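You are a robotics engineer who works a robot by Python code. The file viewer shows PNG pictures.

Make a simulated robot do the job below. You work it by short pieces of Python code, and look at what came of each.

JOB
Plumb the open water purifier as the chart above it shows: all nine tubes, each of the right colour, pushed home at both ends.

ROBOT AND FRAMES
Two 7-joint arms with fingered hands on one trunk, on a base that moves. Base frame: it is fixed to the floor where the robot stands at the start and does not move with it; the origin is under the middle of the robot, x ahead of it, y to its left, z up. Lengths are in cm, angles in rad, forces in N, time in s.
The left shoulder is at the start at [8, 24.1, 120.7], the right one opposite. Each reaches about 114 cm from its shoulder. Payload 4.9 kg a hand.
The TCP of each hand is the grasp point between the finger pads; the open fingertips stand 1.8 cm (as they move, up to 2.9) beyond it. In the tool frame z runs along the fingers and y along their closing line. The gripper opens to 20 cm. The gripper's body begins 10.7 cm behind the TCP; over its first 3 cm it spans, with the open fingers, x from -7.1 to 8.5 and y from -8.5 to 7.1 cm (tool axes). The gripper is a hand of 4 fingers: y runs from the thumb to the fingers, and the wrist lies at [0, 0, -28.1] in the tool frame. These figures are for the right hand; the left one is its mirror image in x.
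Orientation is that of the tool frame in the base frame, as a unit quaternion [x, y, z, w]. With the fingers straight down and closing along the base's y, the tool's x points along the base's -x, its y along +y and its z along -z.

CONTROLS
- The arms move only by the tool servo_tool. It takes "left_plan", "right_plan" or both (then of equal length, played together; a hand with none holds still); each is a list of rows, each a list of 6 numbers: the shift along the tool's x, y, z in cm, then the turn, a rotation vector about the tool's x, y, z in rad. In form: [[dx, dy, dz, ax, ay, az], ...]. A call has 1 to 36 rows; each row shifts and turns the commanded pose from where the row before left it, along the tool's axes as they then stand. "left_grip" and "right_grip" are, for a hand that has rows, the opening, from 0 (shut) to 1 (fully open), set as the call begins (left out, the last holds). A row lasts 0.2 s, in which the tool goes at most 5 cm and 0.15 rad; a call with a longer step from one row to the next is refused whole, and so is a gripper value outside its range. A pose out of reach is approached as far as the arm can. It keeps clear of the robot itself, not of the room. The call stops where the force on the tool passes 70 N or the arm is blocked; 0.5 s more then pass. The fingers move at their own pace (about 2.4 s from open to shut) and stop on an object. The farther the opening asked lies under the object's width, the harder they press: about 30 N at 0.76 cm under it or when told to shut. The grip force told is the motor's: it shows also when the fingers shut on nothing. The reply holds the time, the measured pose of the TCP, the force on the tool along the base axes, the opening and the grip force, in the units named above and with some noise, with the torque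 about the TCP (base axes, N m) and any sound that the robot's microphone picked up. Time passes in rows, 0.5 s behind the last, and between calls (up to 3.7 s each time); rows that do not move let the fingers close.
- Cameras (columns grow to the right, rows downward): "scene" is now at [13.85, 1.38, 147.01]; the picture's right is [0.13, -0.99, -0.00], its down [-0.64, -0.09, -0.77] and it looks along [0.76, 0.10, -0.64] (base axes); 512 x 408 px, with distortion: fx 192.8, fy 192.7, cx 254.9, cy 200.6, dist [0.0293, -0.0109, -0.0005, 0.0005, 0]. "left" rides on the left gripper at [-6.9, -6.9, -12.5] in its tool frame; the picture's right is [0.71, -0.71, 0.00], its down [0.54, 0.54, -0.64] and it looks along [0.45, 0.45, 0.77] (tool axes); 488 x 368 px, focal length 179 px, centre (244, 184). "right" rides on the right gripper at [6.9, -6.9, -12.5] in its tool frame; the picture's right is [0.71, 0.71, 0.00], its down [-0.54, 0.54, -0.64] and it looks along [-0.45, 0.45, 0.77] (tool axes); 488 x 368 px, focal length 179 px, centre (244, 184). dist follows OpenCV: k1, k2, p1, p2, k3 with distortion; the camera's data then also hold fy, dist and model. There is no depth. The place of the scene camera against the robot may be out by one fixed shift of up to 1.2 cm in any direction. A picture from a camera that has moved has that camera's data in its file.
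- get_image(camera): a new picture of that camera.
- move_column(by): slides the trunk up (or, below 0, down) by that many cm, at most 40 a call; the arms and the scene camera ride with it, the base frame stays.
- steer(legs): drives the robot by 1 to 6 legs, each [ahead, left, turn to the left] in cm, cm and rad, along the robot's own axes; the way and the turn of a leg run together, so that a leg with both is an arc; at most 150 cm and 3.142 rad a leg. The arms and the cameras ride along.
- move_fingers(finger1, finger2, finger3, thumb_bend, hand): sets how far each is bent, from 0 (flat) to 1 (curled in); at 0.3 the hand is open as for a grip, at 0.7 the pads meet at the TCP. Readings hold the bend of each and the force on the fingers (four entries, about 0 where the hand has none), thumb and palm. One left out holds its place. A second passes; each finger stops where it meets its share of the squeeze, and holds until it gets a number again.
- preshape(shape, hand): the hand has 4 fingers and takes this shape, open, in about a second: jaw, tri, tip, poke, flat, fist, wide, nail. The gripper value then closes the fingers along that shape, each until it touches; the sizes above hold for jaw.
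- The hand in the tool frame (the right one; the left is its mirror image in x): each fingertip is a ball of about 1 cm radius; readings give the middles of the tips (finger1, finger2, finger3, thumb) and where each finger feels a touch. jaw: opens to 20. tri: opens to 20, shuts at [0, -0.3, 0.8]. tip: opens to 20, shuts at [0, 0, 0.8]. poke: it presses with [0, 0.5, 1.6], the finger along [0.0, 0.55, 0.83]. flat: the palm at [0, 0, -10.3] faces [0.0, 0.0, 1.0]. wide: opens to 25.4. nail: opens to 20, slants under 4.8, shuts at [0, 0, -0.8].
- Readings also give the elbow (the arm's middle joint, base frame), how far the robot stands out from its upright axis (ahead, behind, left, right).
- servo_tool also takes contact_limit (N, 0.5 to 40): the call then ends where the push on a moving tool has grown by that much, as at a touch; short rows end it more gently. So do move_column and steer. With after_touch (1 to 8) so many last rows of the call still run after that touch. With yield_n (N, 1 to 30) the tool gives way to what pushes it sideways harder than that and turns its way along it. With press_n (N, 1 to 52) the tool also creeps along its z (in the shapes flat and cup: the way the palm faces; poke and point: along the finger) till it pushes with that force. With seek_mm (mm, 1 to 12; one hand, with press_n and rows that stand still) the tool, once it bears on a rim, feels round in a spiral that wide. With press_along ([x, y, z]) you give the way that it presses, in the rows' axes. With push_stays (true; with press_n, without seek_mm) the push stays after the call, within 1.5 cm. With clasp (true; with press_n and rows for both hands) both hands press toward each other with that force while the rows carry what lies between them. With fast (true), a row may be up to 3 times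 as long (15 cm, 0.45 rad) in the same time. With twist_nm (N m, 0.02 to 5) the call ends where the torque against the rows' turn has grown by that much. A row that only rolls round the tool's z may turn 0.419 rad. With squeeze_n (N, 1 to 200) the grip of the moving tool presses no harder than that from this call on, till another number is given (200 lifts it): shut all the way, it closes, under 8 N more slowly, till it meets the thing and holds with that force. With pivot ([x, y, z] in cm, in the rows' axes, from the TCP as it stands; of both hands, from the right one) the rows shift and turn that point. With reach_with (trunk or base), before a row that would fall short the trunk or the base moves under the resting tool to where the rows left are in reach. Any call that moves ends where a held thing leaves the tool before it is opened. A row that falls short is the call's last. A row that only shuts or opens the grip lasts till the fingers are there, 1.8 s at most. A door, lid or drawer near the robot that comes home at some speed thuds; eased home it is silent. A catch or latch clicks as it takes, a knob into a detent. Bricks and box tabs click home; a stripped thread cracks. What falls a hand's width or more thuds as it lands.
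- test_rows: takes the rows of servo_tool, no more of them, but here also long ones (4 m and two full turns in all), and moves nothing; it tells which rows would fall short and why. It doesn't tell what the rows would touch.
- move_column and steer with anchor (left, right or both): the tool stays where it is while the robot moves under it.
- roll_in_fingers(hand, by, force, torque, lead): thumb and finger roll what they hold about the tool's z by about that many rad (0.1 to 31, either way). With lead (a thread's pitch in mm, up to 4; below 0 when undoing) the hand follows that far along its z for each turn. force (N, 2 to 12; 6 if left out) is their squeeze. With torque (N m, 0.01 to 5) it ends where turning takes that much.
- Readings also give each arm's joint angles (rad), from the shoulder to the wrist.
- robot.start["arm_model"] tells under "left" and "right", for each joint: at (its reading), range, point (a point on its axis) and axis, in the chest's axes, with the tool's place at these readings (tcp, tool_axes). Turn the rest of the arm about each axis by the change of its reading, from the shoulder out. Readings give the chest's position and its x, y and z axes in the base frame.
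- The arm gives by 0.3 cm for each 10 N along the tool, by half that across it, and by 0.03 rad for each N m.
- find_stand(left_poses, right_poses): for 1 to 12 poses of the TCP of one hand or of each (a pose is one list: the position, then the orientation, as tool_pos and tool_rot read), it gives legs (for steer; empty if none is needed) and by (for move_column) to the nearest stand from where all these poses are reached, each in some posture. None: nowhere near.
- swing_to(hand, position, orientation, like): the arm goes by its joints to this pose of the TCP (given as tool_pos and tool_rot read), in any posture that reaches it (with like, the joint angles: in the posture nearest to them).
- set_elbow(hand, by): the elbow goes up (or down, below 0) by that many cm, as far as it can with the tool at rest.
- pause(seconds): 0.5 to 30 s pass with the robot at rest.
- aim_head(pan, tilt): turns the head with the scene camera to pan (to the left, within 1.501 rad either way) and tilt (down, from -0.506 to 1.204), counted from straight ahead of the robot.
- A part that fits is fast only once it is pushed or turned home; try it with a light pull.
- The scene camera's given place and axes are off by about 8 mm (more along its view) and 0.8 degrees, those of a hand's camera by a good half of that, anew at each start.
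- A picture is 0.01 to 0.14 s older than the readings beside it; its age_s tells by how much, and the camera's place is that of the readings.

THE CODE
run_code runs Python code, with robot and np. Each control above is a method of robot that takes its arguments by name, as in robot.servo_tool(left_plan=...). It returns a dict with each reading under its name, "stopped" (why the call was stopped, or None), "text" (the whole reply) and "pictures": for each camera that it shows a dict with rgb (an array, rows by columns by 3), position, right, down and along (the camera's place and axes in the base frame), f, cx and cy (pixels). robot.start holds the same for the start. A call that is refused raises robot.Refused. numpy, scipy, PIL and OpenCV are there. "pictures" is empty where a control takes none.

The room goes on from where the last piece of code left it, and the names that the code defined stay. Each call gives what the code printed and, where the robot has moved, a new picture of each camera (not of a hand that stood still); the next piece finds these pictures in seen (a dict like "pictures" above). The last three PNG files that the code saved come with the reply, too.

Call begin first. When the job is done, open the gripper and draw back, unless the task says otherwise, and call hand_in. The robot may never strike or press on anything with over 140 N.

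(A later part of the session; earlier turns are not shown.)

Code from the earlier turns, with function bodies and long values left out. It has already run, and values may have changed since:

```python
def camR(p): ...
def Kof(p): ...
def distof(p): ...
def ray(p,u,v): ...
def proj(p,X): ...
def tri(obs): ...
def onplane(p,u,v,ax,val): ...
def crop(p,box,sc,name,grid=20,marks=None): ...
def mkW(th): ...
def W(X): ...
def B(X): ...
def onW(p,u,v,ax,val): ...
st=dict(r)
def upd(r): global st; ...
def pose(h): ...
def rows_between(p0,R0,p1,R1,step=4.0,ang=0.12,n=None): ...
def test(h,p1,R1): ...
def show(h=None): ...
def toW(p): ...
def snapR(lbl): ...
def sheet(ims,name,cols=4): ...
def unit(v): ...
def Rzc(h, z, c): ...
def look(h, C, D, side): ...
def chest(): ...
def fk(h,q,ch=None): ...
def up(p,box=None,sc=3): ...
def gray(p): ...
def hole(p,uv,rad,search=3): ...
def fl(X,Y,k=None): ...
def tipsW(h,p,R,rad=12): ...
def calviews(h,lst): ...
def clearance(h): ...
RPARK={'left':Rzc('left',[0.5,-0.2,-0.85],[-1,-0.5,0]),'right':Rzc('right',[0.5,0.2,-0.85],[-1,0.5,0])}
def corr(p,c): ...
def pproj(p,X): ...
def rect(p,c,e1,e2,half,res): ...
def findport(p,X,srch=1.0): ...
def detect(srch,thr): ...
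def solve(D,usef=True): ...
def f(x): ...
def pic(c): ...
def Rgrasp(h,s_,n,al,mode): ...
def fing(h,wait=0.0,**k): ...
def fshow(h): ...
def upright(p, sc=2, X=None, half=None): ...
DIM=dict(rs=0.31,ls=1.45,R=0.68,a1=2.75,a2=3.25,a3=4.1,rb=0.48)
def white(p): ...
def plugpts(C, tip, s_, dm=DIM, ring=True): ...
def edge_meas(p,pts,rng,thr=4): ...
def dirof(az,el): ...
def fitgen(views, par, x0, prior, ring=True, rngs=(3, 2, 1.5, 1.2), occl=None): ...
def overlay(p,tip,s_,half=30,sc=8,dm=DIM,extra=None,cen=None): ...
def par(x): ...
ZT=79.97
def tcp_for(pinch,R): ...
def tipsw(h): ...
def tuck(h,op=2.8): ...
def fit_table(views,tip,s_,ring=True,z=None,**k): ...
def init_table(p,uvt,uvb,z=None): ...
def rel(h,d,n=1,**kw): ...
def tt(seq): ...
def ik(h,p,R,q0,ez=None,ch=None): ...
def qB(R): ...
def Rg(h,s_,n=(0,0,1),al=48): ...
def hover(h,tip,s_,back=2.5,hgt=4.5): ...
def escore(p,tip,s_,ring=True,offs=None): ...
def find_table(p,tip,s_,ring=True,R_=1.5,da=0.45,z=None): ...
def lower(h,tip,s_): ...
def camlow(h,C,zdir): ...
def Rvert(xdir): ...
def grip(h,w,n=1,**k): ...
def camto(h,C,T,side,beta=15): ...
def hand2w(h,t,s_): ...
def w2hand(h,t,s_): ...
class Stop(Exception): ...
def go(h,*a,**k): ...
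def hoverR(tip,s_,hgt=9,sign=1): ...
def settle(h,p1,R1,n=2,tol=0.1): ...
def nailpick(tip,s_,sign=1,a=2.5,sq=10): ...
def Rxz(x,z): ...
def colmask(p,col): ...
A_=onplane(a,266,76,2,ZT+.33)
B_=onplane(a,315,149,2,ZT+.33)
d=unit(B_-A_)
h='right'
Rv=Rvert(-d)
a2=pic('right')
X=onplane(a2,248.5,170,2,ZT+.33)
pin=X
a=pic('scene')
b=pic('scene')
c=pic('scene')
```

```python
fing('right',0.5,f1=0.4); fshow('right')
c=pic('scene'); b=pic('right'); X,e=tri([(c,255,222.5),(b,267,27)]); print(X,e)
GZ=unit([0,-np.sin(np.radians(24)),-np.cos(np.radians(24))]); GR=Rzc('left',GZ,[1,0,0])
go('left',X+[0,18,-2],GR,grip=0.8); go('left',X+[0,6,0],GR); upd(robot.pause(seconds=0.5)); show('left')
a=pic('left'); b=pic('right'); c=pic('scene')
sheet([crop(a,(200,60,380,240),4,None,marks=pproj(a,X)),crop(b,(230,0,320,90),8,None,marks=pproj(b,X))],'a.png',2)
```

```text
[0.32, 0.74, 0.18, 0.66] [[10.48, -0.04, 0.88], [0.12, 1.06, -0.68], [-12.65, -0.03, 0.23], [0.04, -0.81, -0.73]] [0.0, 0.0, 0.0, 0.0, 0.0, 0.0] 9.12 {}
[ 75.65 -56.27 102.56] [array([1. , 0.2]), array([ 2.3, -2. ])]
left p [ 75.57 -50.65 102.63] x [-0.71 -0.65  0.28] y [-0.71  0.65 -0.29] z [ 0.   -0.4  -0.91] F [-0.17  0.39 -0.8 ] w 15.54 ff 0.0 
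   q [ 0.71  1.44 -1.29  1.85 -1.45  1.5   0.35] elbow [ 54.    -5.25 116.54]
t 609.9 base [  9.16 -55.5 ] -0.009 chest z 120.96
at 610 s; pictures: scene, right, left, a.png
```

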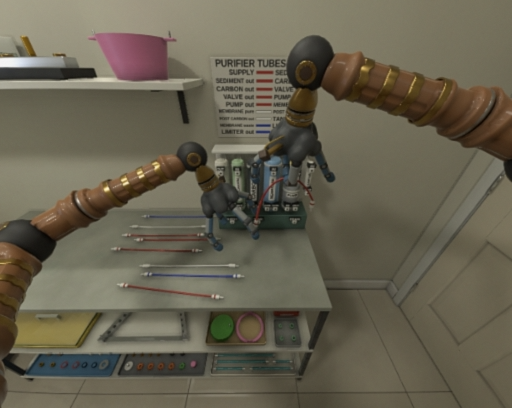

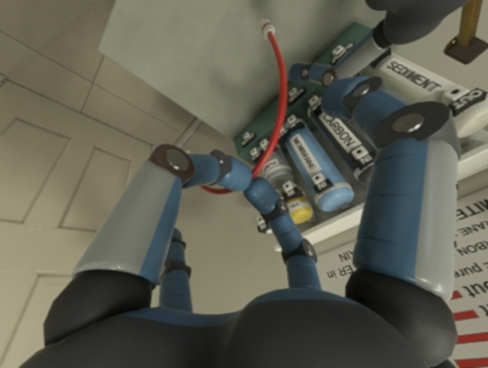

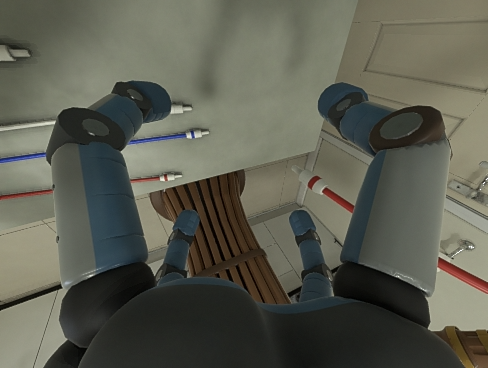

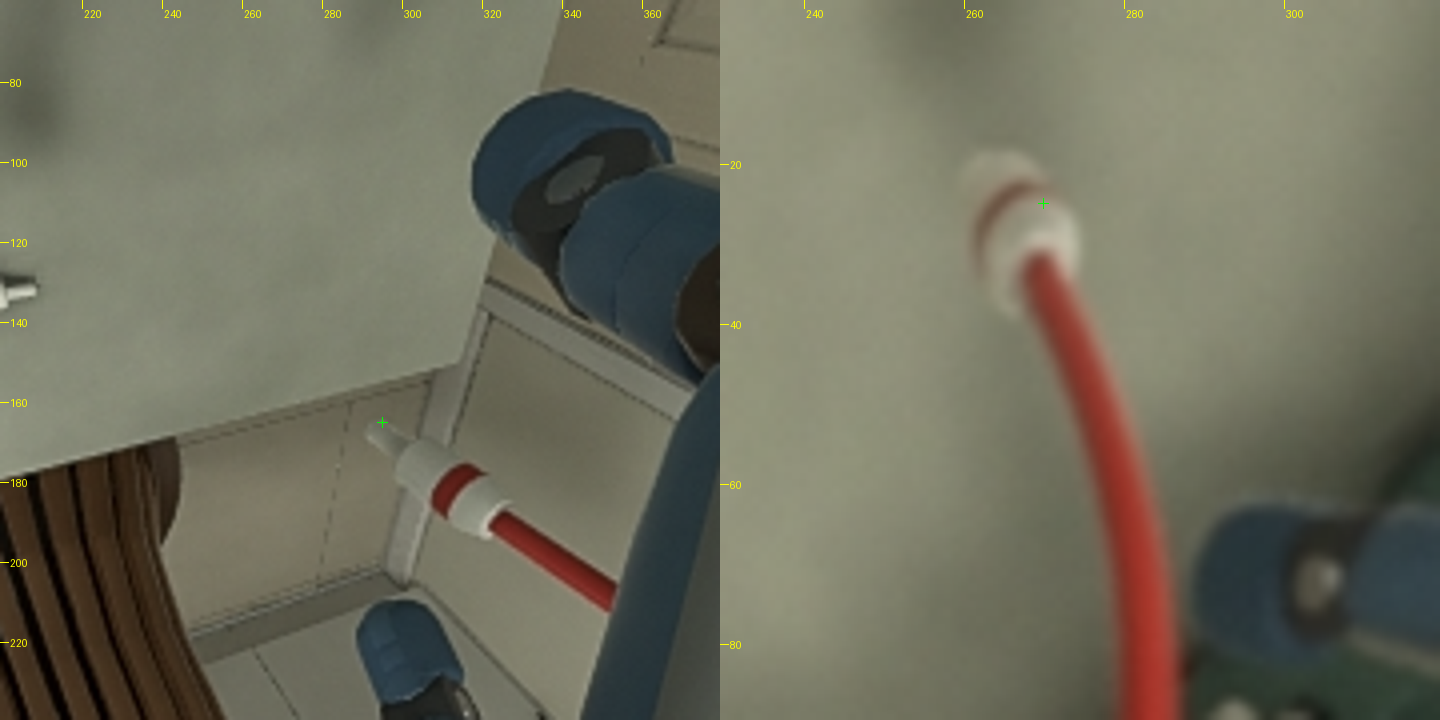

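```python
ringc,e=tri([(a,314,182.5),(b,267,28)]); rear,e2=tri([(a,323,189),(b,269,32)]); print(ringc,e,rear,e2)
def fit_free(views,tip,s_,ring=True,pw=0.3,**k):
    s_=unit(s_); e1=unit(np.cross(s_,[0.3,0.5,0.1])); e2=np.cross(s_,e1); mid=np.array(tip)-2.5*s_
    def par(x):
        s2=unit(s_+x[3]*e1+x[4]*e2); return x[:3]+2.5*s2,s2,DIM
    x,info=fitgen(views,par,list(mid)+[0,0],lambda x:np.r_[(x[:3]-mid)*pw,x[3:]*1.0],ring,**k)
    return par(x)[0],par(x)[1],info
o,d=ray(a,291.5,166.5); tt_=o+d*((ringc-o)@d); 
# point on that ray 3.15 cm from the ring
k=np.linspace(-4,4,161); cand=tt_+k[:,None]*d; err=np.abs(np.linalg.norm(cand-ringc,axis=1)-3.15); print([cand[i] for i in np.argsort(err)[:4]])
s1=unit([0,0.25,-1]); t,s_,info=fit_free([a],ringc+3.15*s1,s1,pw=3); print(t,s_,info)
sheet([overlay(a,t,s_),overlay(b,t,s_)],'a.png',2); print(tipsw('right'))
```

```text
[ 74.79 -56.97 104.79] [array([-0.5,  0.3]), array([-0.1,  0.6])] [ 74.82 -57.1  105.89] [array([-0.3,  0.2]), array([-0. ,  0.3])]
[array([ 76.74, -54.69, 103.85]), array([ 74.82, -56.63, 101.66]), array([ 74.79, -56.66, 101.63]), array([ 76.77, -54.66, 103.88])]
[ 75.07 -56.43 101.73] [ 0.08  0.19 -0.98] (30, 43, 0.17)
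[[ 75.05 -57.35 121.26]
 [ 75.71 -66.08 122.92]
 [ 74.97 -78.85 121.68]
 [ 73.91 -66.17 122.42]]
at 610 s; pictures: a.png
```

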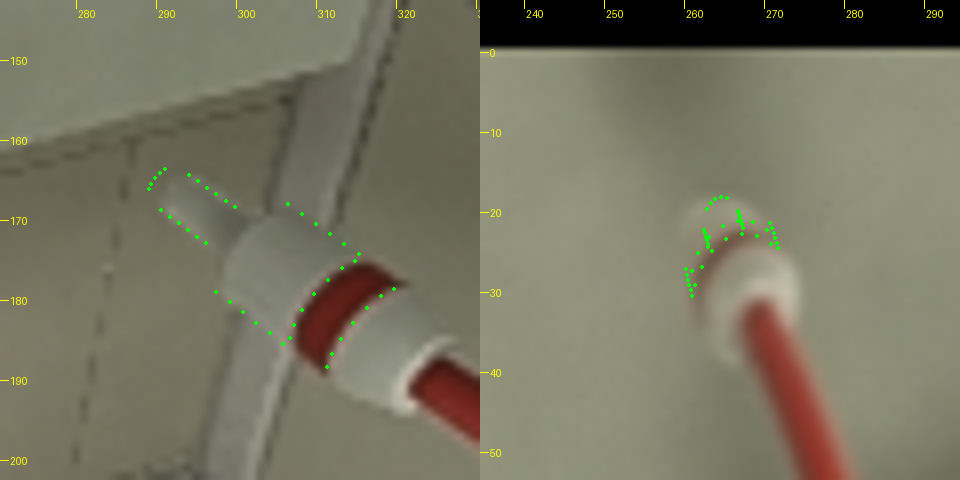

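```python
fing('right',0.5,f1=0.48)
GZ=unit([0,-np.sin(np.radians(31)),-np.cos(np.radians(31))]); GR=Rzc('left',GZ,[1,0,0])
sP=unit([0,0.11,-0.99]); tgt=ringc+0.2*sP-GR@np.array([0,0,0.9])
go('left',tgt+[0,5,0],GR,grip=0.45,step=2); go('left',tgt,GR,step=1.5); settle('left',tgt,GR); grip('left',4,3); show('left')
a=pic('left'); b=pic('right')
sheet([crop(a,(200,130,300,230),7,None,marks=pproj(a,ringc)),crop(b,(220,0,320,100),7,None,marks=pproj(b,ringc))],'a.png',2)
```

```text
left p [ 74.75 -56.38 105.34] x [-0.7  -0.61  0.37] y [-0.71  0.61 -0.36] z [-0.01 -0.52 -0.86] F [-0.12  0.8   0.2 ] w 3.99 ff 0.1 
   q [ 0.65  1.41 -1.24  1.85 -1.43  1.43  0.41] elbow [ 55.25  -7.67 115.22]
t 617.0 base [  9.16 -55.5 ] -0.009 chest z 121.01
at 617 s; pictures: scene, right, left, a.png
```

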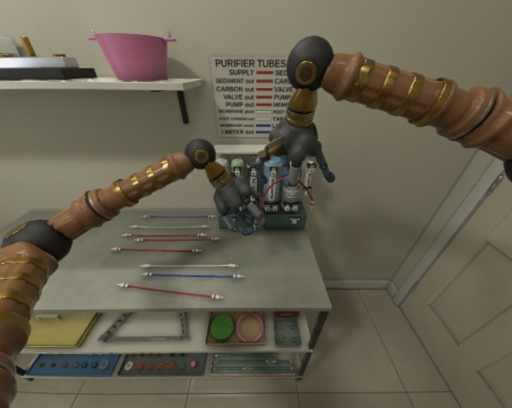

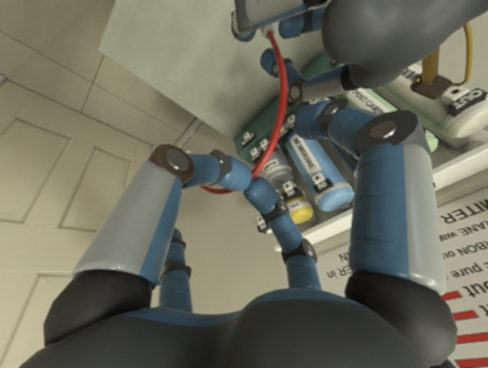

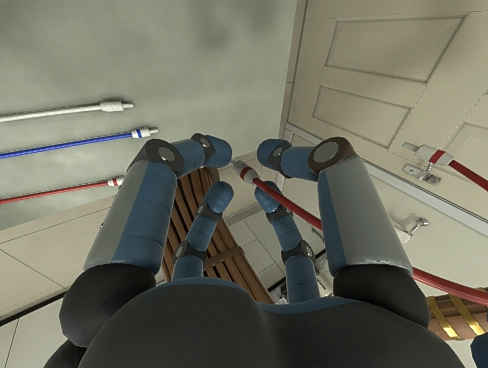

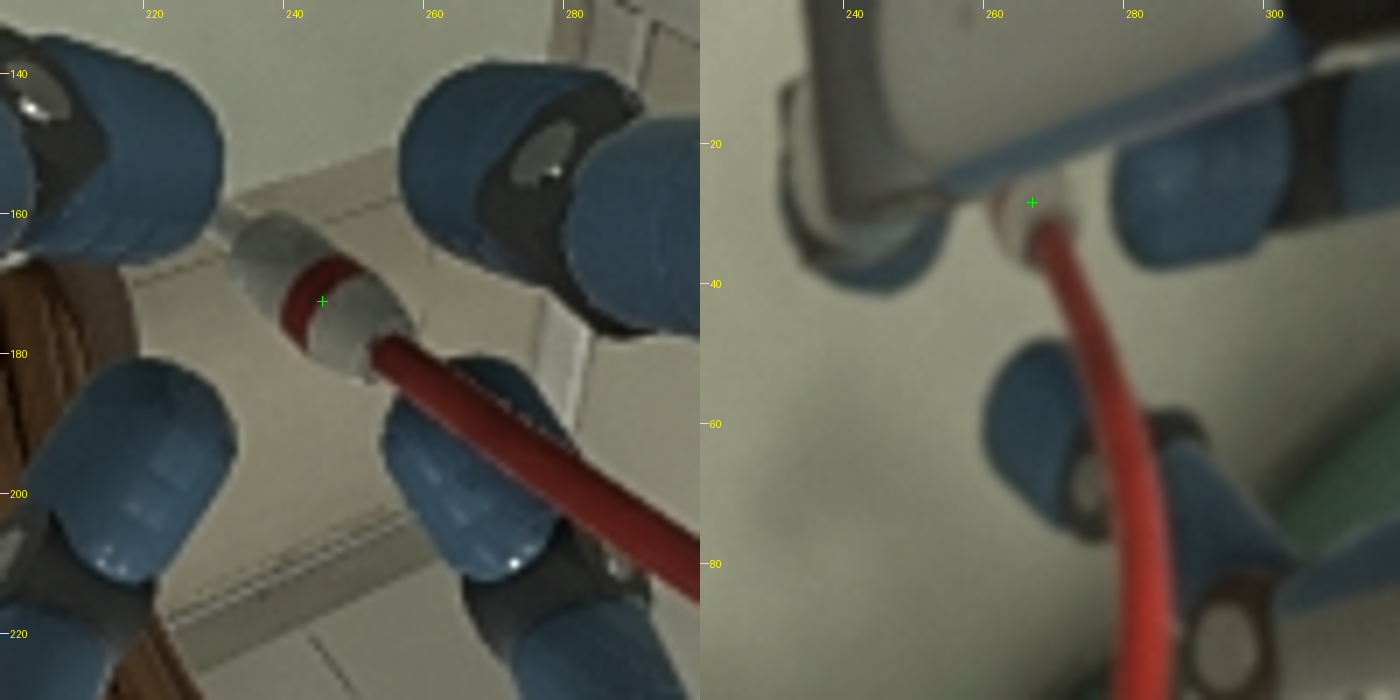

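```python
grip('left',2.2,2); grip('left',0,6,squeeze_n=20); fshow('left'); a=pic('left')
upd(robot.pause(seconds=5)); fshow('left'); b=pic('left')
upd(robot.pause(seconds=10)); fshow('left'); c=pic('left')
sheet([crop(p,(210,130,290,210),7,None) for p in (a,b,c)],'a.png',3)
```

```text
STOPPED: stopped in row 2 (left hand): the held thing left the tool; the commanded pose is now the measured one
[0.7, 0.7, 0.71, 0.68] [[-1.23, -0.02, 0.6], [0.01, 1.05, 0.57], [0.99, -0.04, 0.58], [-0.03, -1.17, 0.54]] [14.6, 16.1, 14.8, 0.0, 15.7, 0.0] 1.13 {'left_touch': [[-0.69, -0.06, 0.57], [-0.01, 0.77, 0.6], [0.75, 0.04, 0.53], [-0.06, -0.56, 0.58]]}
[0.7, 0.7, 0.71, 0.68] [[-1.23, -0.02, 0.6], [-0.02, 1.03, 0.63], [0.99, -0.04, 0.58], [-0.03, -1.17, 0.54]] [15.4, 15.5, 12.9, 0.1, 17.2, 0.0] 1.13 {'left_touch': [[-0.67, -0.02, 0.58], [0.0, 0.77, 0.62], [0.77, -0.11, 0.44], [0.02, -0.6, 0.5]]}
[0.7, 0.7, 0.7, 0.67] [[-1.13, -0.1, 0.53], [-0.07, 1.18, 0.61], [1.14, -0.1, 0.58], [-0.03, -1.17, 0.54]] [17.2, 15.9, 12.2, 0.0, 19.2, 0.1] 1.2 {'left_touch': [[-0.7, -0.01, 0.61], [-0.05, 0.74, 0.62], [0.71, 0.02, 0.47], [-0.02, -0.62, 0.5]]}
at 635 s; pictures: scene, left, a.png
```

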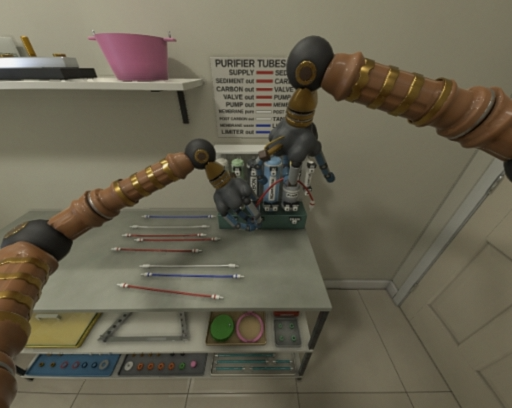

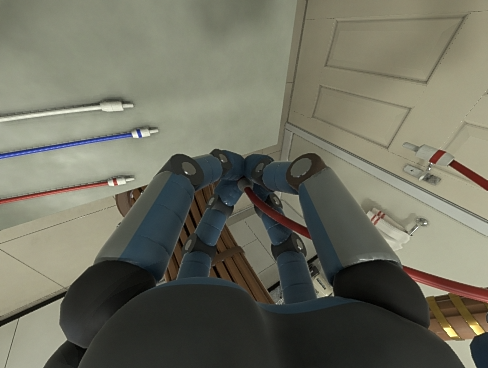

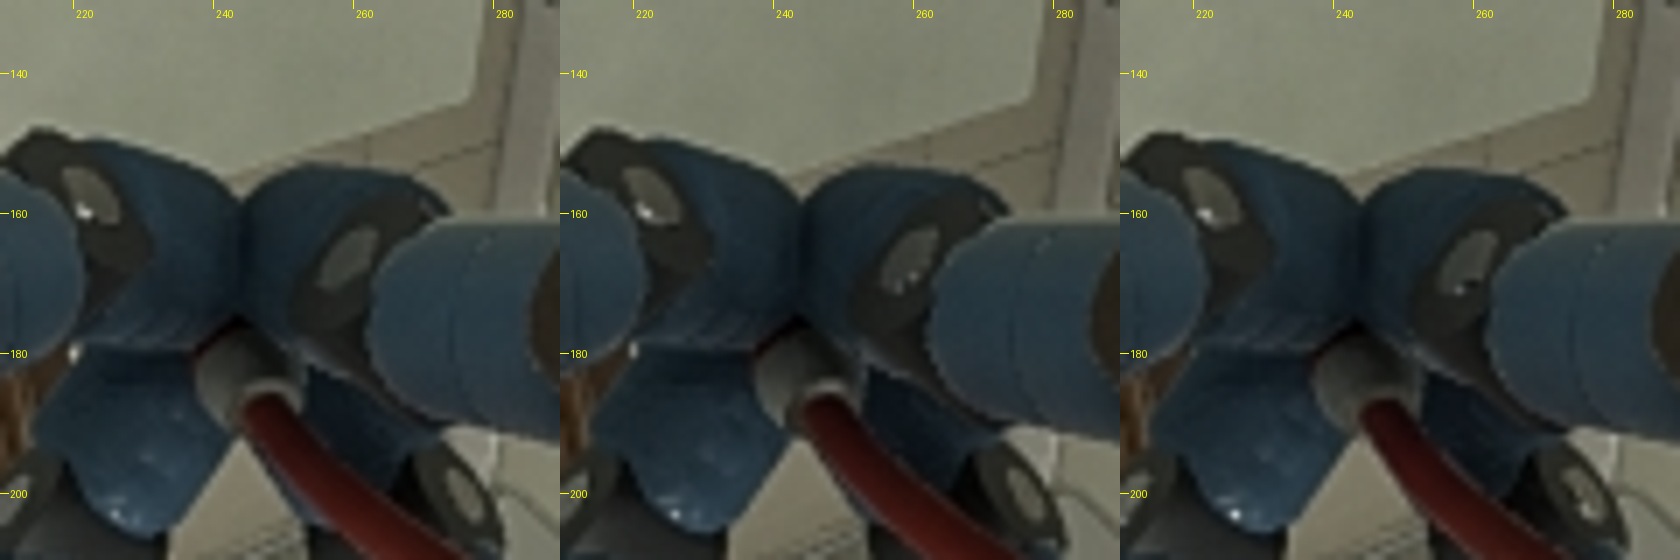

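```python
def axis_z(h,p,uv):
    o,d=ray(p,*uv); P,R=pose(h); o=R.T@(o-P); d=R.T@d; t=-(o[:2]@d[:2])/(d[:2]@d[:2]); return o+t*d
print(axis_z('left',c,(246.5,186.5)))
grip('left',0,1,squeeze_n=12)
go('right',[75,-73,111],Rvert([0,1,0]),step=2)
grip('right',3,3); go('right',d=[0,-6,6],step=2); 
upd(robot.preshape(shape='jaw',hand='right')); grip('right',2,1)
go('right',[66,-92,110],RPARK['right']); fshow('left')
crop(pic('scene'),(180,130,340,300),5,'a.png')
GI=Rzc('left',[1,0,0],[0,0,1]); print(test('left',[82,-45,100],GI))
print(ik('left',np.array([92,-42.5,94.]),GI,np.array(st['left_joint angles'])))
```

```text
[ 0.19 -0.2  -1.17]
[0.72, 0.7, 0.69, 0.68] [[-0.77, 0.11, 0.43], [-0.46, 1.35, 0.73], [1.34, -0.58, 0.75], [-0.05, -0.93, 0.45]] [0.0, 11.4, 9.9, 0.0, 0.0, 0.0] 0.95 {'left_touch': [None, [-0.32, 0.85, 0.62], [0.76, -0.08, 0.72], None]}
left hand would fall short: row 5, 6 (row 5: joint 5 at its end (1 is at the shoulder); short by 1.7 cm and 0.192 rad; another posture of the arm reaches the last pose; with reach_with the robot looks for a place from which the rows are in reach)
left fingertips at the last pose, as now bent (base frame): [[92.7, -11.6, 100.5], [92.8, -10.9, 99.4], [93.7, -13.3, 99.4], [93.3, -12.7, 100.6]]
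(array([-1.39,  0.6 ,  1.56,  1.96, -2.86,  0.5 , -1.63]), np.float64(2.9270686659134693e-05), array([ 25.82, -55.52,  84.01]))
at 653 s; pictures: scene, right, a.png
```

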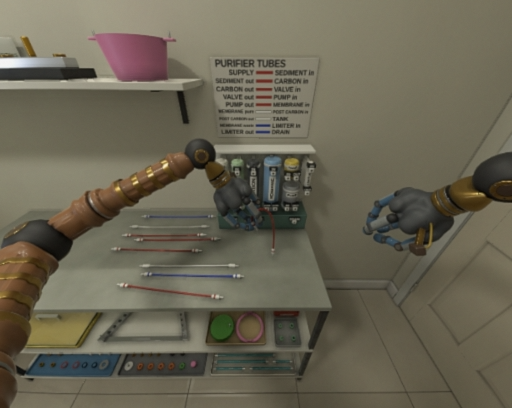

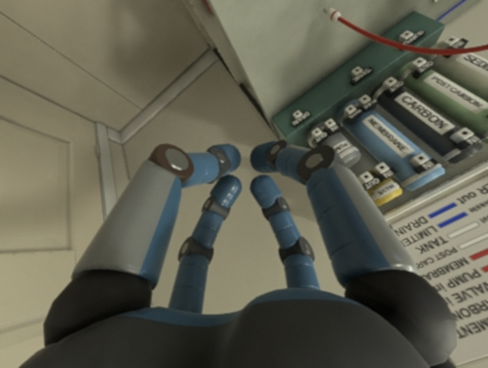

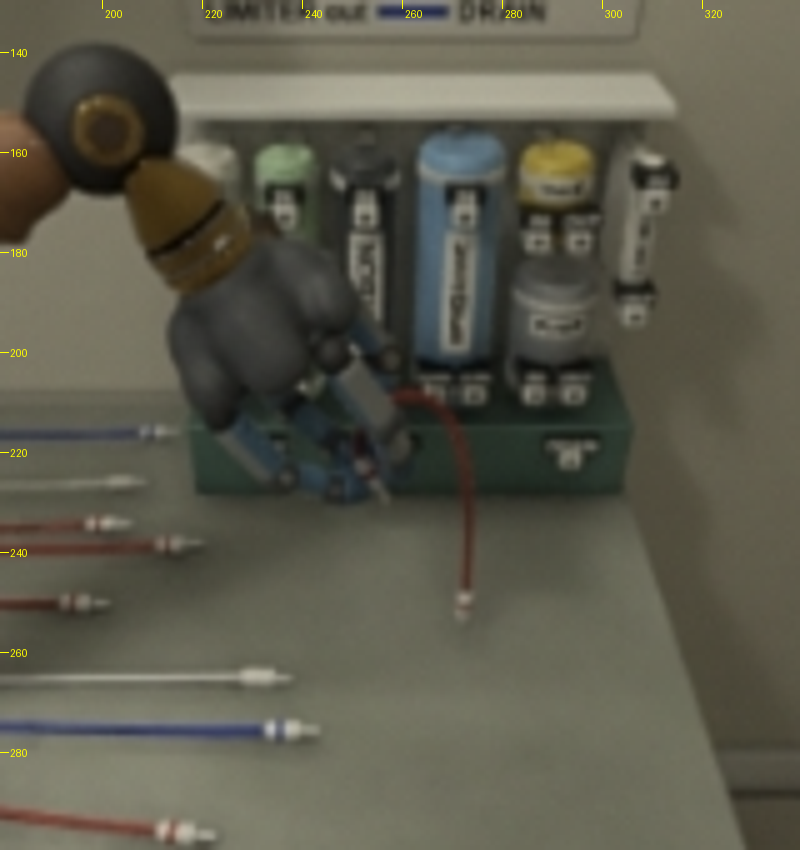

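```python
def allf(h,b,wait=0.0): return fing(h,wait,f1=b,f2=b,f3=b,t=b)
allf('left',0.69); fshow('left'); a=pic('left')
upd(robot.pause(seconds=1)); fshow('left'); b=pic('left')
sheet([crop(p,(210,130,290,210),7,None) for p in (a,b)],'a.png',3)
```

```text
[0.69, 0.68, 0.68, 0.69] [[-1.28, 0.0, 0.92], [-0.69, 1.46, 0.77], [1.34, -0.27, 0.88], [0.01, -1.17, 0.78]] [0.0, 2.7, 2.6, 0.0, 0.1, 0.0] 0.23 {'left_touch': [None, [-0.43, 1.24, 0.88], [0.71, 0.3, 0.73], None]}
[0.69, 0.68, 0.68, 0.69] [[-1.28, 0.0, 0.92], [-0.69, 1.46, 0.77], [1.34, -0.27, 0.88], [0.01, -1.17, 0.78]] [0.0, 2.7, 2.6, 0.0, 0.0, 0.0] 0.23 {'left_touch': [None, [-0.38, 1.2, 0.95], [0.72, 0.3, 0.8], None]}
at 656 s; pictures: scene, left, a.png
```

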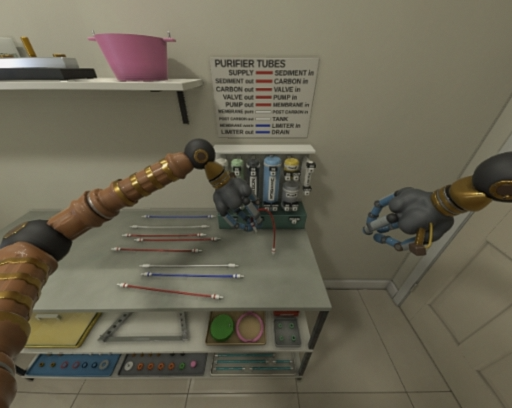

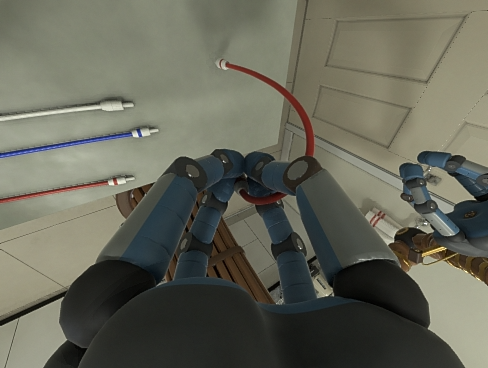

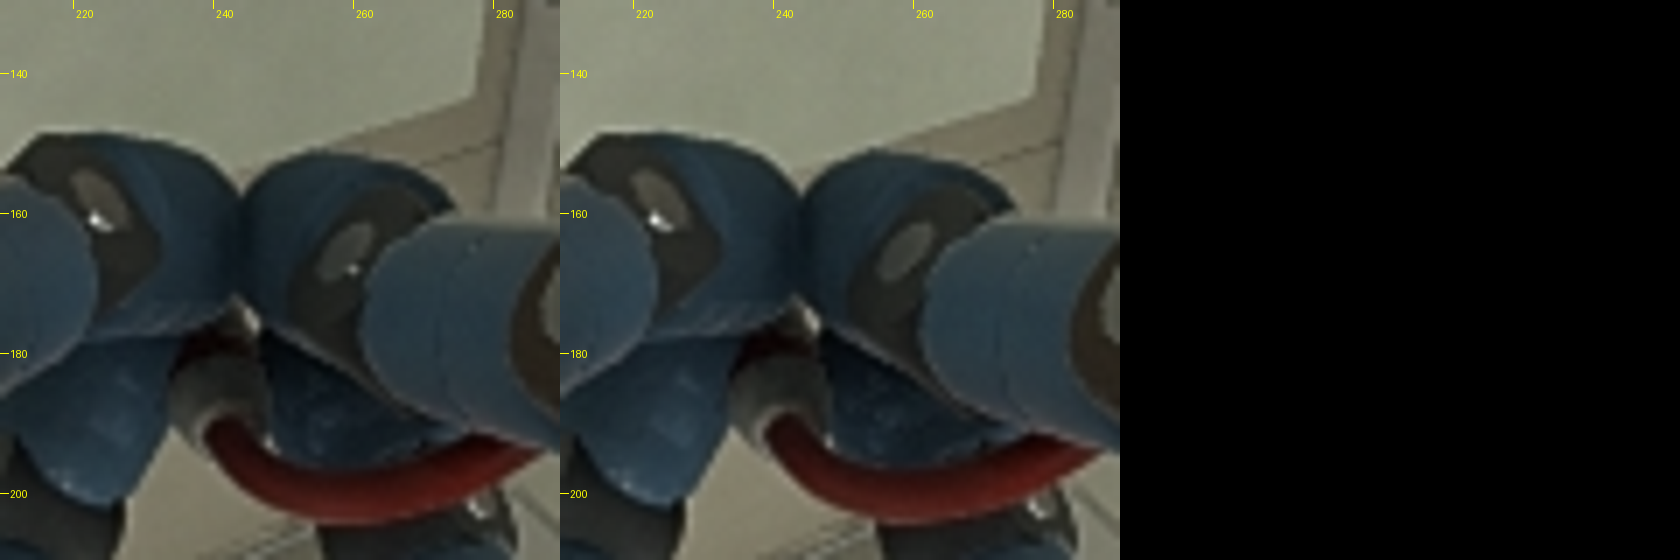

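```python
go('left',d=[-2,4,12],step=1.5); upd(robot.pause(seconds=1)); fshow('left')
a=pic('left'); c=pic('scene'); b=pic('right')
sheet([crop(a,(170,20,330,180),4,None),crop(c,(210,150,330,270),5,None),crop(b,(244,0,488,200),3,None)],'a.png',3)
```

```text
[0.69, 0.68, 0.68, 0.69] [[-1.28, 0.0, 0.92], [-0.69, 1.46, 0.77], [1.34, -0.27, 0.88], [0.01, -1.17, 0.78]] [0.1, 2.7, 2.6, 0.0, 0.0, 0.0] 0.23 {'left_touch': [None, [-0.39, 1.21, 0.89], [0.66, 0.35, 0.73], None]}
at 659 s; pictures: scene, left
```

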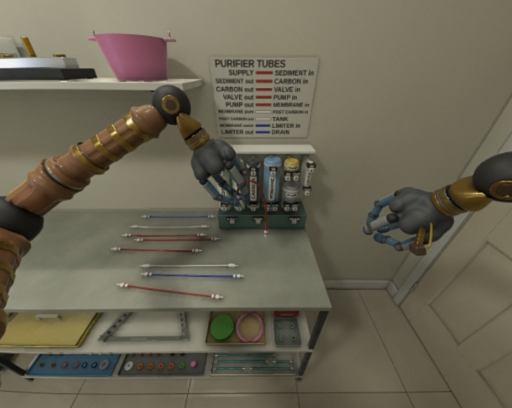

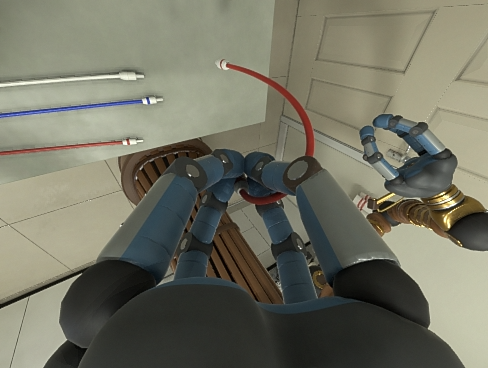

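```python
X,e=tri([(a,222,65),(c,266,232)]); print(X,e)
ZB=np.array([np.sin(np.radians(33)),0,-np.cos(np.radians(33))]); GB=Rzc('right',ZB,[0,-1,0])
print(test('right',X+[-7,-2,0],GB))
go('right',X+[-12,-12,0],GB,grip=0.7); go('right',X+[-6,0,0],GB); upd(robot.pause(seconds=0.5)); show('right'); fshow('left')
a=pic('left'); b=pic('right')
sheet([crop(a,(190,30,260,100),10,None,marks=pproj(a,X)),crop(b,(140,90,320,270),4,None,marks=pproj(b,X))],'b.png',2)
```

```text
[ 78.46 -60.83  95.82] [array([-2.5,  0.9]), array([ 1. , -0.6])]
every row is in reach
right fingertips at the last pose, as now bent (base frame): [[89.1, -34.2, 94.4], [88.0, -31.7, 94.4], [90.2, -30.9, 95.9], [91.3, -33.5, 95.9]]
right p [ 72.4  -60.68  95.97] x [-0.59 -0.7  -0.39] y [-0.59  0.71 -0.38] z [ 0.55  0.   -0.84] F [ 0.22  0.02 -0.7 ] w 14.04 ff 0.0 
   q [ 0.61  1.71 -1.67  2.28  1.03 -1.48 -0.62] elbow [  55.59 -101.47  126.17]
t 666.7 base [  9.16 -55.5 ] -0.009 chest z 120.45
[0.69, 0.68, 0.68, 0.69] [[-1.28, 0.0, 0.92], [-0.69, 1.46, 0.77], [1.34, -0.27, 0.88], [0.01, -1.17, 0.78]] [0.0, 2.6, 2.7, 0.0, 0.1, 0.1] 0.23 {'left_touch': [None, [-0.36, 1.14, 0.93], [0.73, 0.26, 0.74], None]}
at 667 s; pictures: scene, right, b.png
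```

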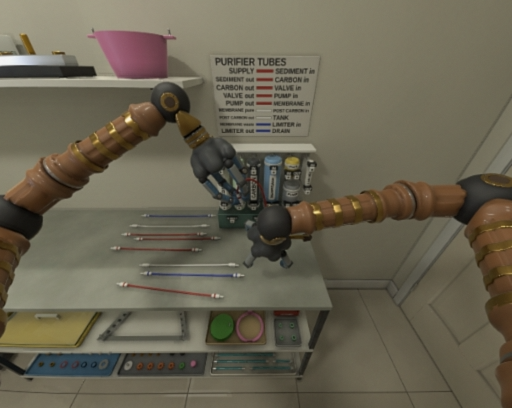

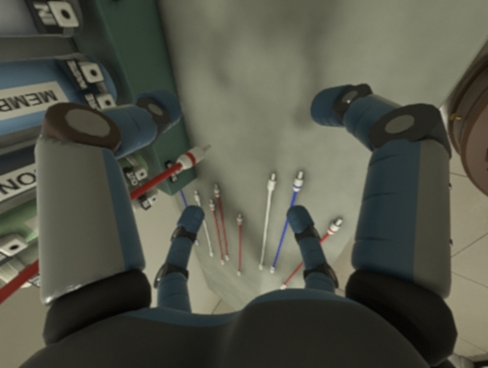

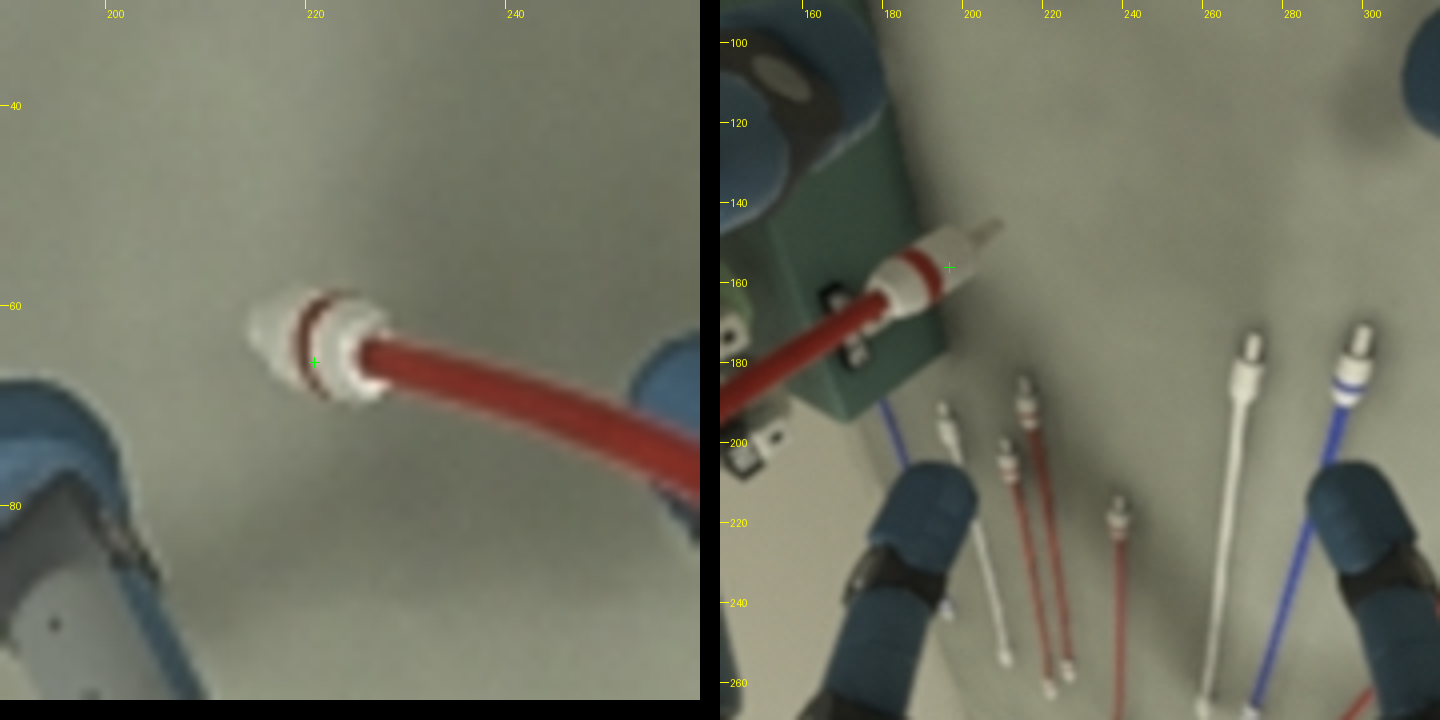

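```python
ringc,e=tri([(a,222.5,64),(b,188,160)]); rear,e2=tri([(a,225.7,65),(b,180.5,164.5)]); print(ringc,e,rear,e2,unit(ringc-rear))
def chuck(h,ringc,sP,G,a=3.05,b=0.686):
    tgt=ringc+(3.15-a)*sP-G@np.array([0,0,0.85])
    go(h,tgt,G,step=1.5,grip=0.35); settle(h,tgt,G,tol=0.08)
    upd(robot.servo_tool(**{h+'_plan':[[0]*6]*2,h+'_grip':3.0/20},squeeze_n=60)); p0=pic(h)
    allf(h,0.665); allf(h,b,0.5); fshow(h); return p0,pic(h)
p0,p1=chuck('right',ringc,np.array([0,0,-1.]),GB)
sheet([crop(p,(200,130,290,220),7,None) for p in (p0,p1)],'a.png',2)
```

```text
[ 78.81 -60.74  96.69] [array([ 0.1, -0.1]), array([0.2, 0.2])] [ 78.78 -60.8   97.7 ] [array([ 0.1, -0.1]), array([0.1, 0.1])] [ 0.04  0.06 -1.  ]
[0.68, 0.68, 0.69, 0.68] [[1.54, -0.04, 0.91], [0.05, 1.49, 0.65], [-1.37, 0.01, 0.78], [0.03, -1.53, 0.79]] [3.9, 4.9, 4.3, 0.0, 3.7, 0.1] 0.63 {'left_touch': [None, [-0.37, 1.17, 0.93], [0.77, 0.25, 0.82], None], 'right_touch': [[0.84, 0.01, 0.91], [0.04, 0.67, 0.9], [-0.69, -0.02, 0.61], [0.01, -0.73, 0.6]]}
at 674 s; pictures: scene, right, a.png
```

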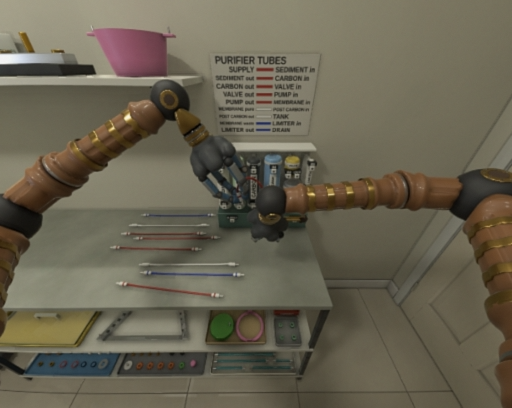

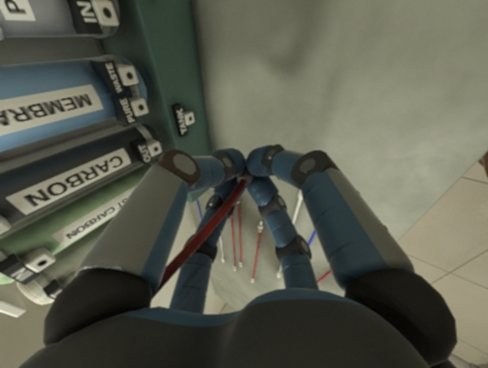

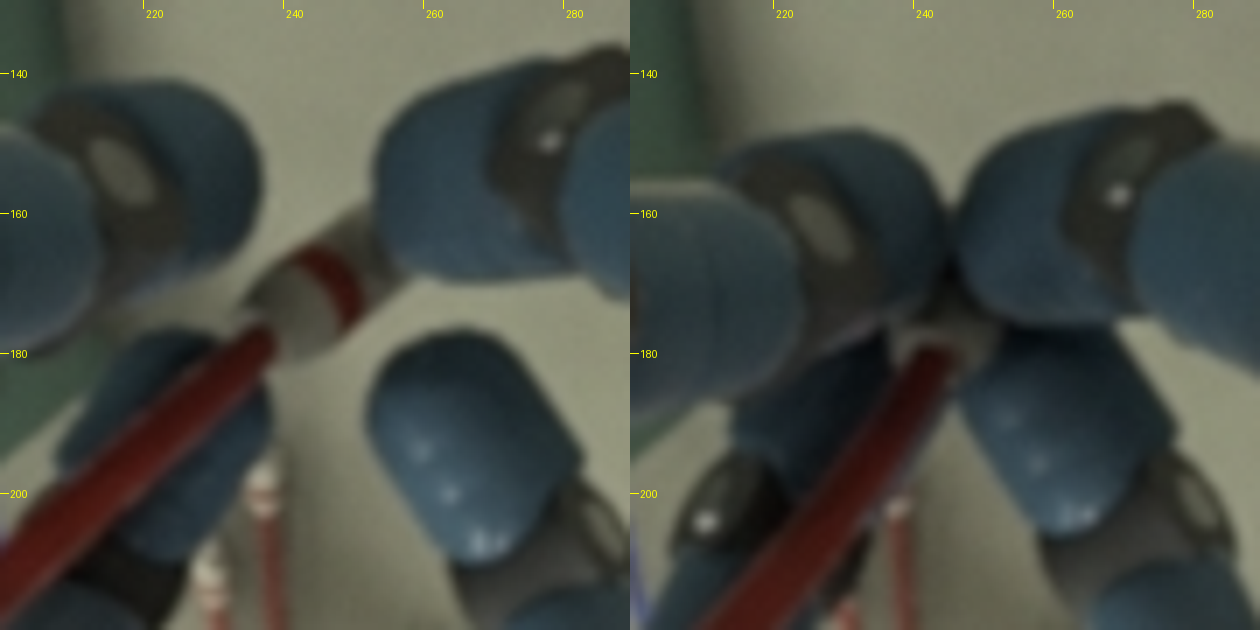

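```python
go('right',d=[-6,0,4],step=1.5); go('left',d=[4,6,-6],step=1.5); fshow('right')
allf('left',0.5); go('left',d=[-4,14,4]); upd(robot.pause(seconds=3)); fshow('right')
crop(pic('scene'),(180,130,340,300),5,'b.png'); show()
```

```text
[0.68, 0.68, 0.69, 0.68] [[1.54, -0.04, 0.91], [0.05, 1.49, 0.65], [-1.37, 0.01, 0.78], [0.03, -1.53, 0.79]] [3.9, 5.0, 4.2, 0.1, 3.7, 0.0] 0.63 {'left_touch': [None, [-0.46, 1.09, 0.87], [0.98, 0.27, 0.7], None], 'right_touch': [[0.78, -0.03, 0.94], [-0.08, 0.71, 0.9], [-0.72, 0.02, 0.55], [0.09, -0.71, 0.63]]}
[0.68, 0.68, 0.69, 0.68] [[1.54, -0.04, 0.91], [0.05, 1.49, 0.65], [-1.37, 0.01, 0.78], [0.03, -1.53, 0.79]] [3.9, 5.0, 4.2, 0.0, 3.8, 0.1] 0.63 {'right_touch': [[0.8, -0.01, 0.86], [0.0, 0.7, 0.9], [-0.65, 0.01, 0.57], [0.03, -0.69, 0.59]]}
left p [ 72.47 -32.06 115.23] x [-0.7  -0.6   0.37] y [-0.71  0.6  -0.36] z [-0.01 -0.52 -0.85] F [ 0.5  -0.09  0.4 ] w 6.96 ff 0.0 
   q [ 1.02  1.48 -1.04  1.82 -1.16  1.7   0.14] elbow [ 44.27   4.67 118.16]
right p [ 72.47 -60.64 101.22] x [-0.59 -0.71 -0.38] y [-0.59  0.71 -0.39] z [ 0.55 -0.01 -0.84] F [ 0.5   0.45 -0.6 ] w 0.63 ff 9.1 
   q [ 0.62  1.78 -1.57  2.27  1.15 -1.5  -0.67] elbow [  55.38 -101.74  129.58]
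t 683.1 base [  9.16 -55.5 ] -0.009 chest z 120.46
at 683 s; pictures: scene, right, left, b.png
```

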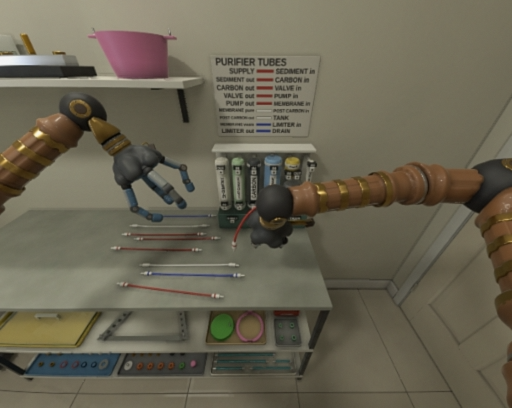

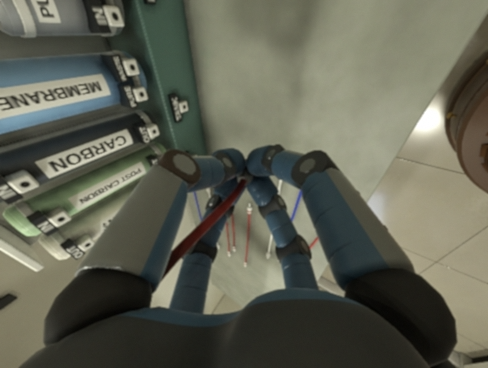

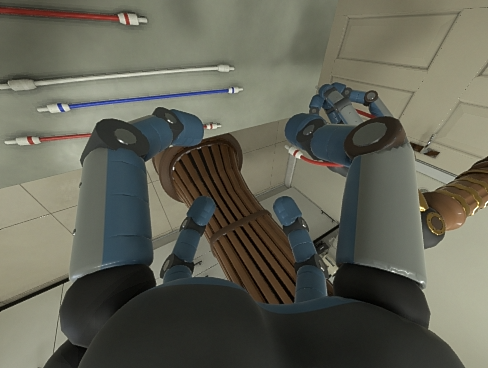

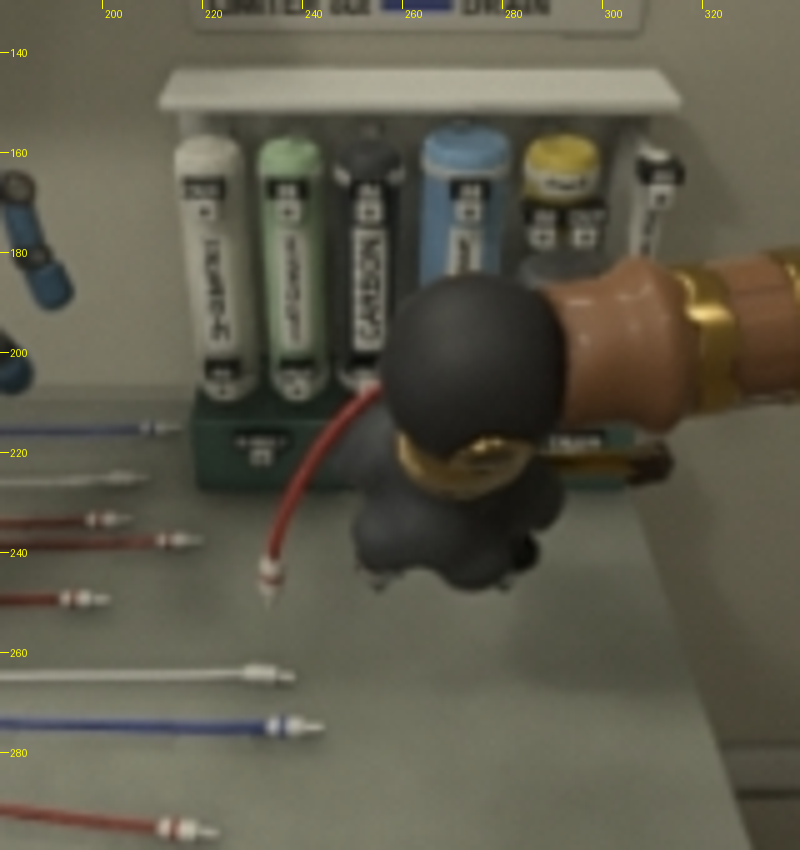

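```python
GI=Rzc('right',[1,0,0],[0,0,1]); G45=Rzc('right',[1,1,0],[0,0,1])
print(test('right',[77,-58,104],GI))
go('right',[75,-60,104],Rzc('right',[1,0.2,-0.6],[0,-1,1]),step=2,ang=0.1)
go('right',[77,-58,104],GI,step=2,ang=0.1); show('right'); fshow('right')
allf('left',0.67)
pL,RL=camto('left',[88,-31,101],[81,-58,104],[0,0,-1],12); print(pL,test('left',pL,RL))
q=np.array(st['left_joint angles']); print(ik('left',pL,RL,q))
```

```text
every row is in reach
right fingertips at the last pose, as now bent (base frame): [[93.9, -27.1, 105.2], [93.8, -27.2, 103.1], [93.1, -25.2, 103.2], [93.1, -25.1, 105.2]]
right p [ 77.06 -58.27 104.13] x [-0.   -0.71  0.7 ] y [-0.   -0.7  -0.71] z [ 1.   -0.01 -0.  ] F [-0.6  -0.73 -0.7 ] w 0.62 ff 8.2 
   q [ 0.26  1.86 -2.23  2.34  0.06 -1.96 -1.62] elbow [ 59.9  -88.05 130.48]
t 689.3 base [  9.16 -55.5 ] -0.011 chest z 120.28
[0.68, 0.68, 0.69, 0.68] [[1.54, -0.04, 0.91], [0.05, 1.49, 0.65], [-1.4, -0.07, 0.76], [0.03, -1.53, 0.79]] [3.8, 5.0, 4.0, 0.0, 3.8, 0.0] 0.62 {'right_touch': [[0.7, 0.07, 0.85], [-0.04, 0.64, 0.9], [-0.69, 0.0, 0.59], [0.02, -0.66, 0.61]]}
[ 84.63 -44.   109.43] every row is in reach
left fingertips at the last pose, as now bent (base frame): [[91.7, -11.8, 105.9], [91.7, -12.5, 112.9], [98.8, -11.7, 112.9], [98.4, -11.3, 106.2]]
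(array([ 0.72,  1.19, -1.15,  1.2 , -0.64,  1.5 ,  1.01]), np.float64(3.5163894620054083e-06), array([ 52.1 ,  -6.53, 105.26]))
at 690 s; pictures: scene, right, left
```

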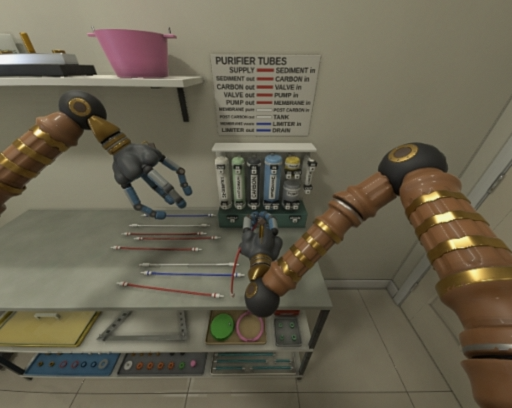

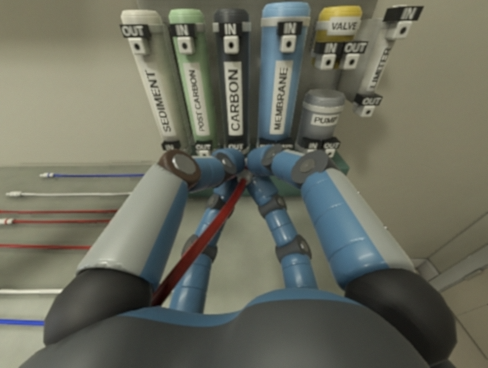

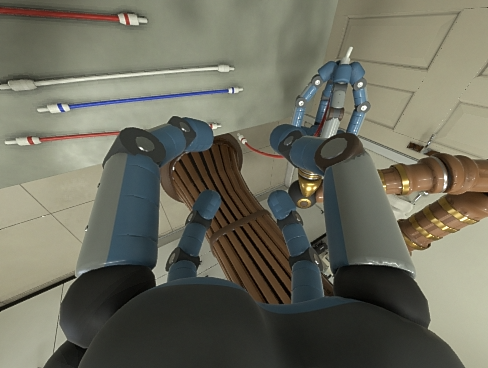

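```python
upd(robot.steer(legs=[[-12,0,0.01]],anchor='both')); show()
pL,RL=camto('left',[87,-33,101],[81,-58,104],[0,0,-1],12)
go('left',pL+[-4,10,2],RL); go('left',pL,RL,step=2); upd(robot.pause(seconds=0.5)); show('left')
def tohand(h,p):
    P,R=pose(h); q=dict(p); q['position']=R.T@(p['position']-P)
    for k in('right','down','along'): q[k]=R.T@p[k]
    return q
HV=[tohand('right',pic('left'))]
for i in range(3):
    upd(robot.pause(seconds=0.5)); q=tohand('right',pic('left')); print(q['position'],np.round(q['along'],4).tolist(),pproj(q,np.array([0,0,4.])))
go('right',[78,-57,104],Rzc('right',[1,1.3,0],[0,0,1]),step=2,ang=0.1); upd(robot.pause(seconds=0.7)); HV.append(tohand('right',pic('left'))); show('right'); fshow('right')
sheet([overlay(p,np.array([0,0,4.2]),np.array([0,0,1.]),half=30,sc=10) for p in HV],'a.png',2)
```

```text
left p [ 72.54 -32.   115.22] x [-0.7  -0.6   0.37] y [-0.71  0.6  -0.37] z [-0.   -0.52 -0.85] F [-0.07 -0.72  0.3 ] w 0.97 ff 0.0 
   q [ 0.81  1.54 -1.08  1.42 -1.23  1.72 -0.07] elbow [ 38.78  -1.01 121.04]
right p [ 77.02 -57.98 104.04] x [-0.   -0.71  0.7 ] y [-0.   -0.7  -0.71] z [ 1. -0.  0.] F [ 1.19  0.29 -0.2 ] w 0.62 ff 8.2 
   q [ 0.31  1.88 -2.23  2.08  0.04 -1.66 -1.63] elbow [ 47.61 -89.64 131.33]
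t 694.4 base [ -2.79 -54.83] 0.007 chest z 120.2
left p [ 84.47 -46.21 109.44] x [ 0.67 -0.23  0.71] y [-0.7  0.1  0.7] z [-0.23 -0.97 -0.09] F [1.11 0.64 0.6 ] w 0.97 ff 0.1 
   q [ 0.29  1.4  -1.05  0.36 -0.64  1.78  0.77] elbow [ 48.76 -21.58 114.55]
t 701.2 base [ -2.78 -54.83] 0.007 chest z 120.1
[-20.32 -14.98  10.34] [0.97, 0.1518, -0.1897] [240.81  92.44]
[-20.32 -14.98  10.34] [0.97, 0.1517, -0.1898] [240.83  92.43]
[-20.32 -14.98  10.34] [0.9701, 0.1516, -0.1898] [240.83  92.41]
right p [ 77.82 -56.97 103.98] x [ 0.56 -0.43  0.71] y [ 0.57 -0.43 -0.7 ] z [0.61 0.79 0.  ] F [-0.38 -0.71 -0.7 ] w 0.63 ff 8.2 
   q [ 0.77  1.77 -2.12  1.9  -1.28 -0.6  -1.01] elbow [  40.19 -107.46  126.47]
t 706.6 base [ -2.78 -54.83] 0.007 chest z 119.88
[0.68, 0.69, 0.69, 0.68] [[1.51, 0.07, 0.72], [-0.01, 1.42, 0.7], [-1.4, -0.07, 0.76], [0.03, -1.53, 0.79]] [3.7, 4.7, 4.0, 0.0, 3.8, 0.0] 0.63 {'right_touch': [[0.71, 0.09, 0.93], [0.11, 0.68, 0.82], [-0.78, 0.05, 0.58], [0.05, -0.63, 0.64]]}
at 707 s; pictures: scene, right, left, a.png
```

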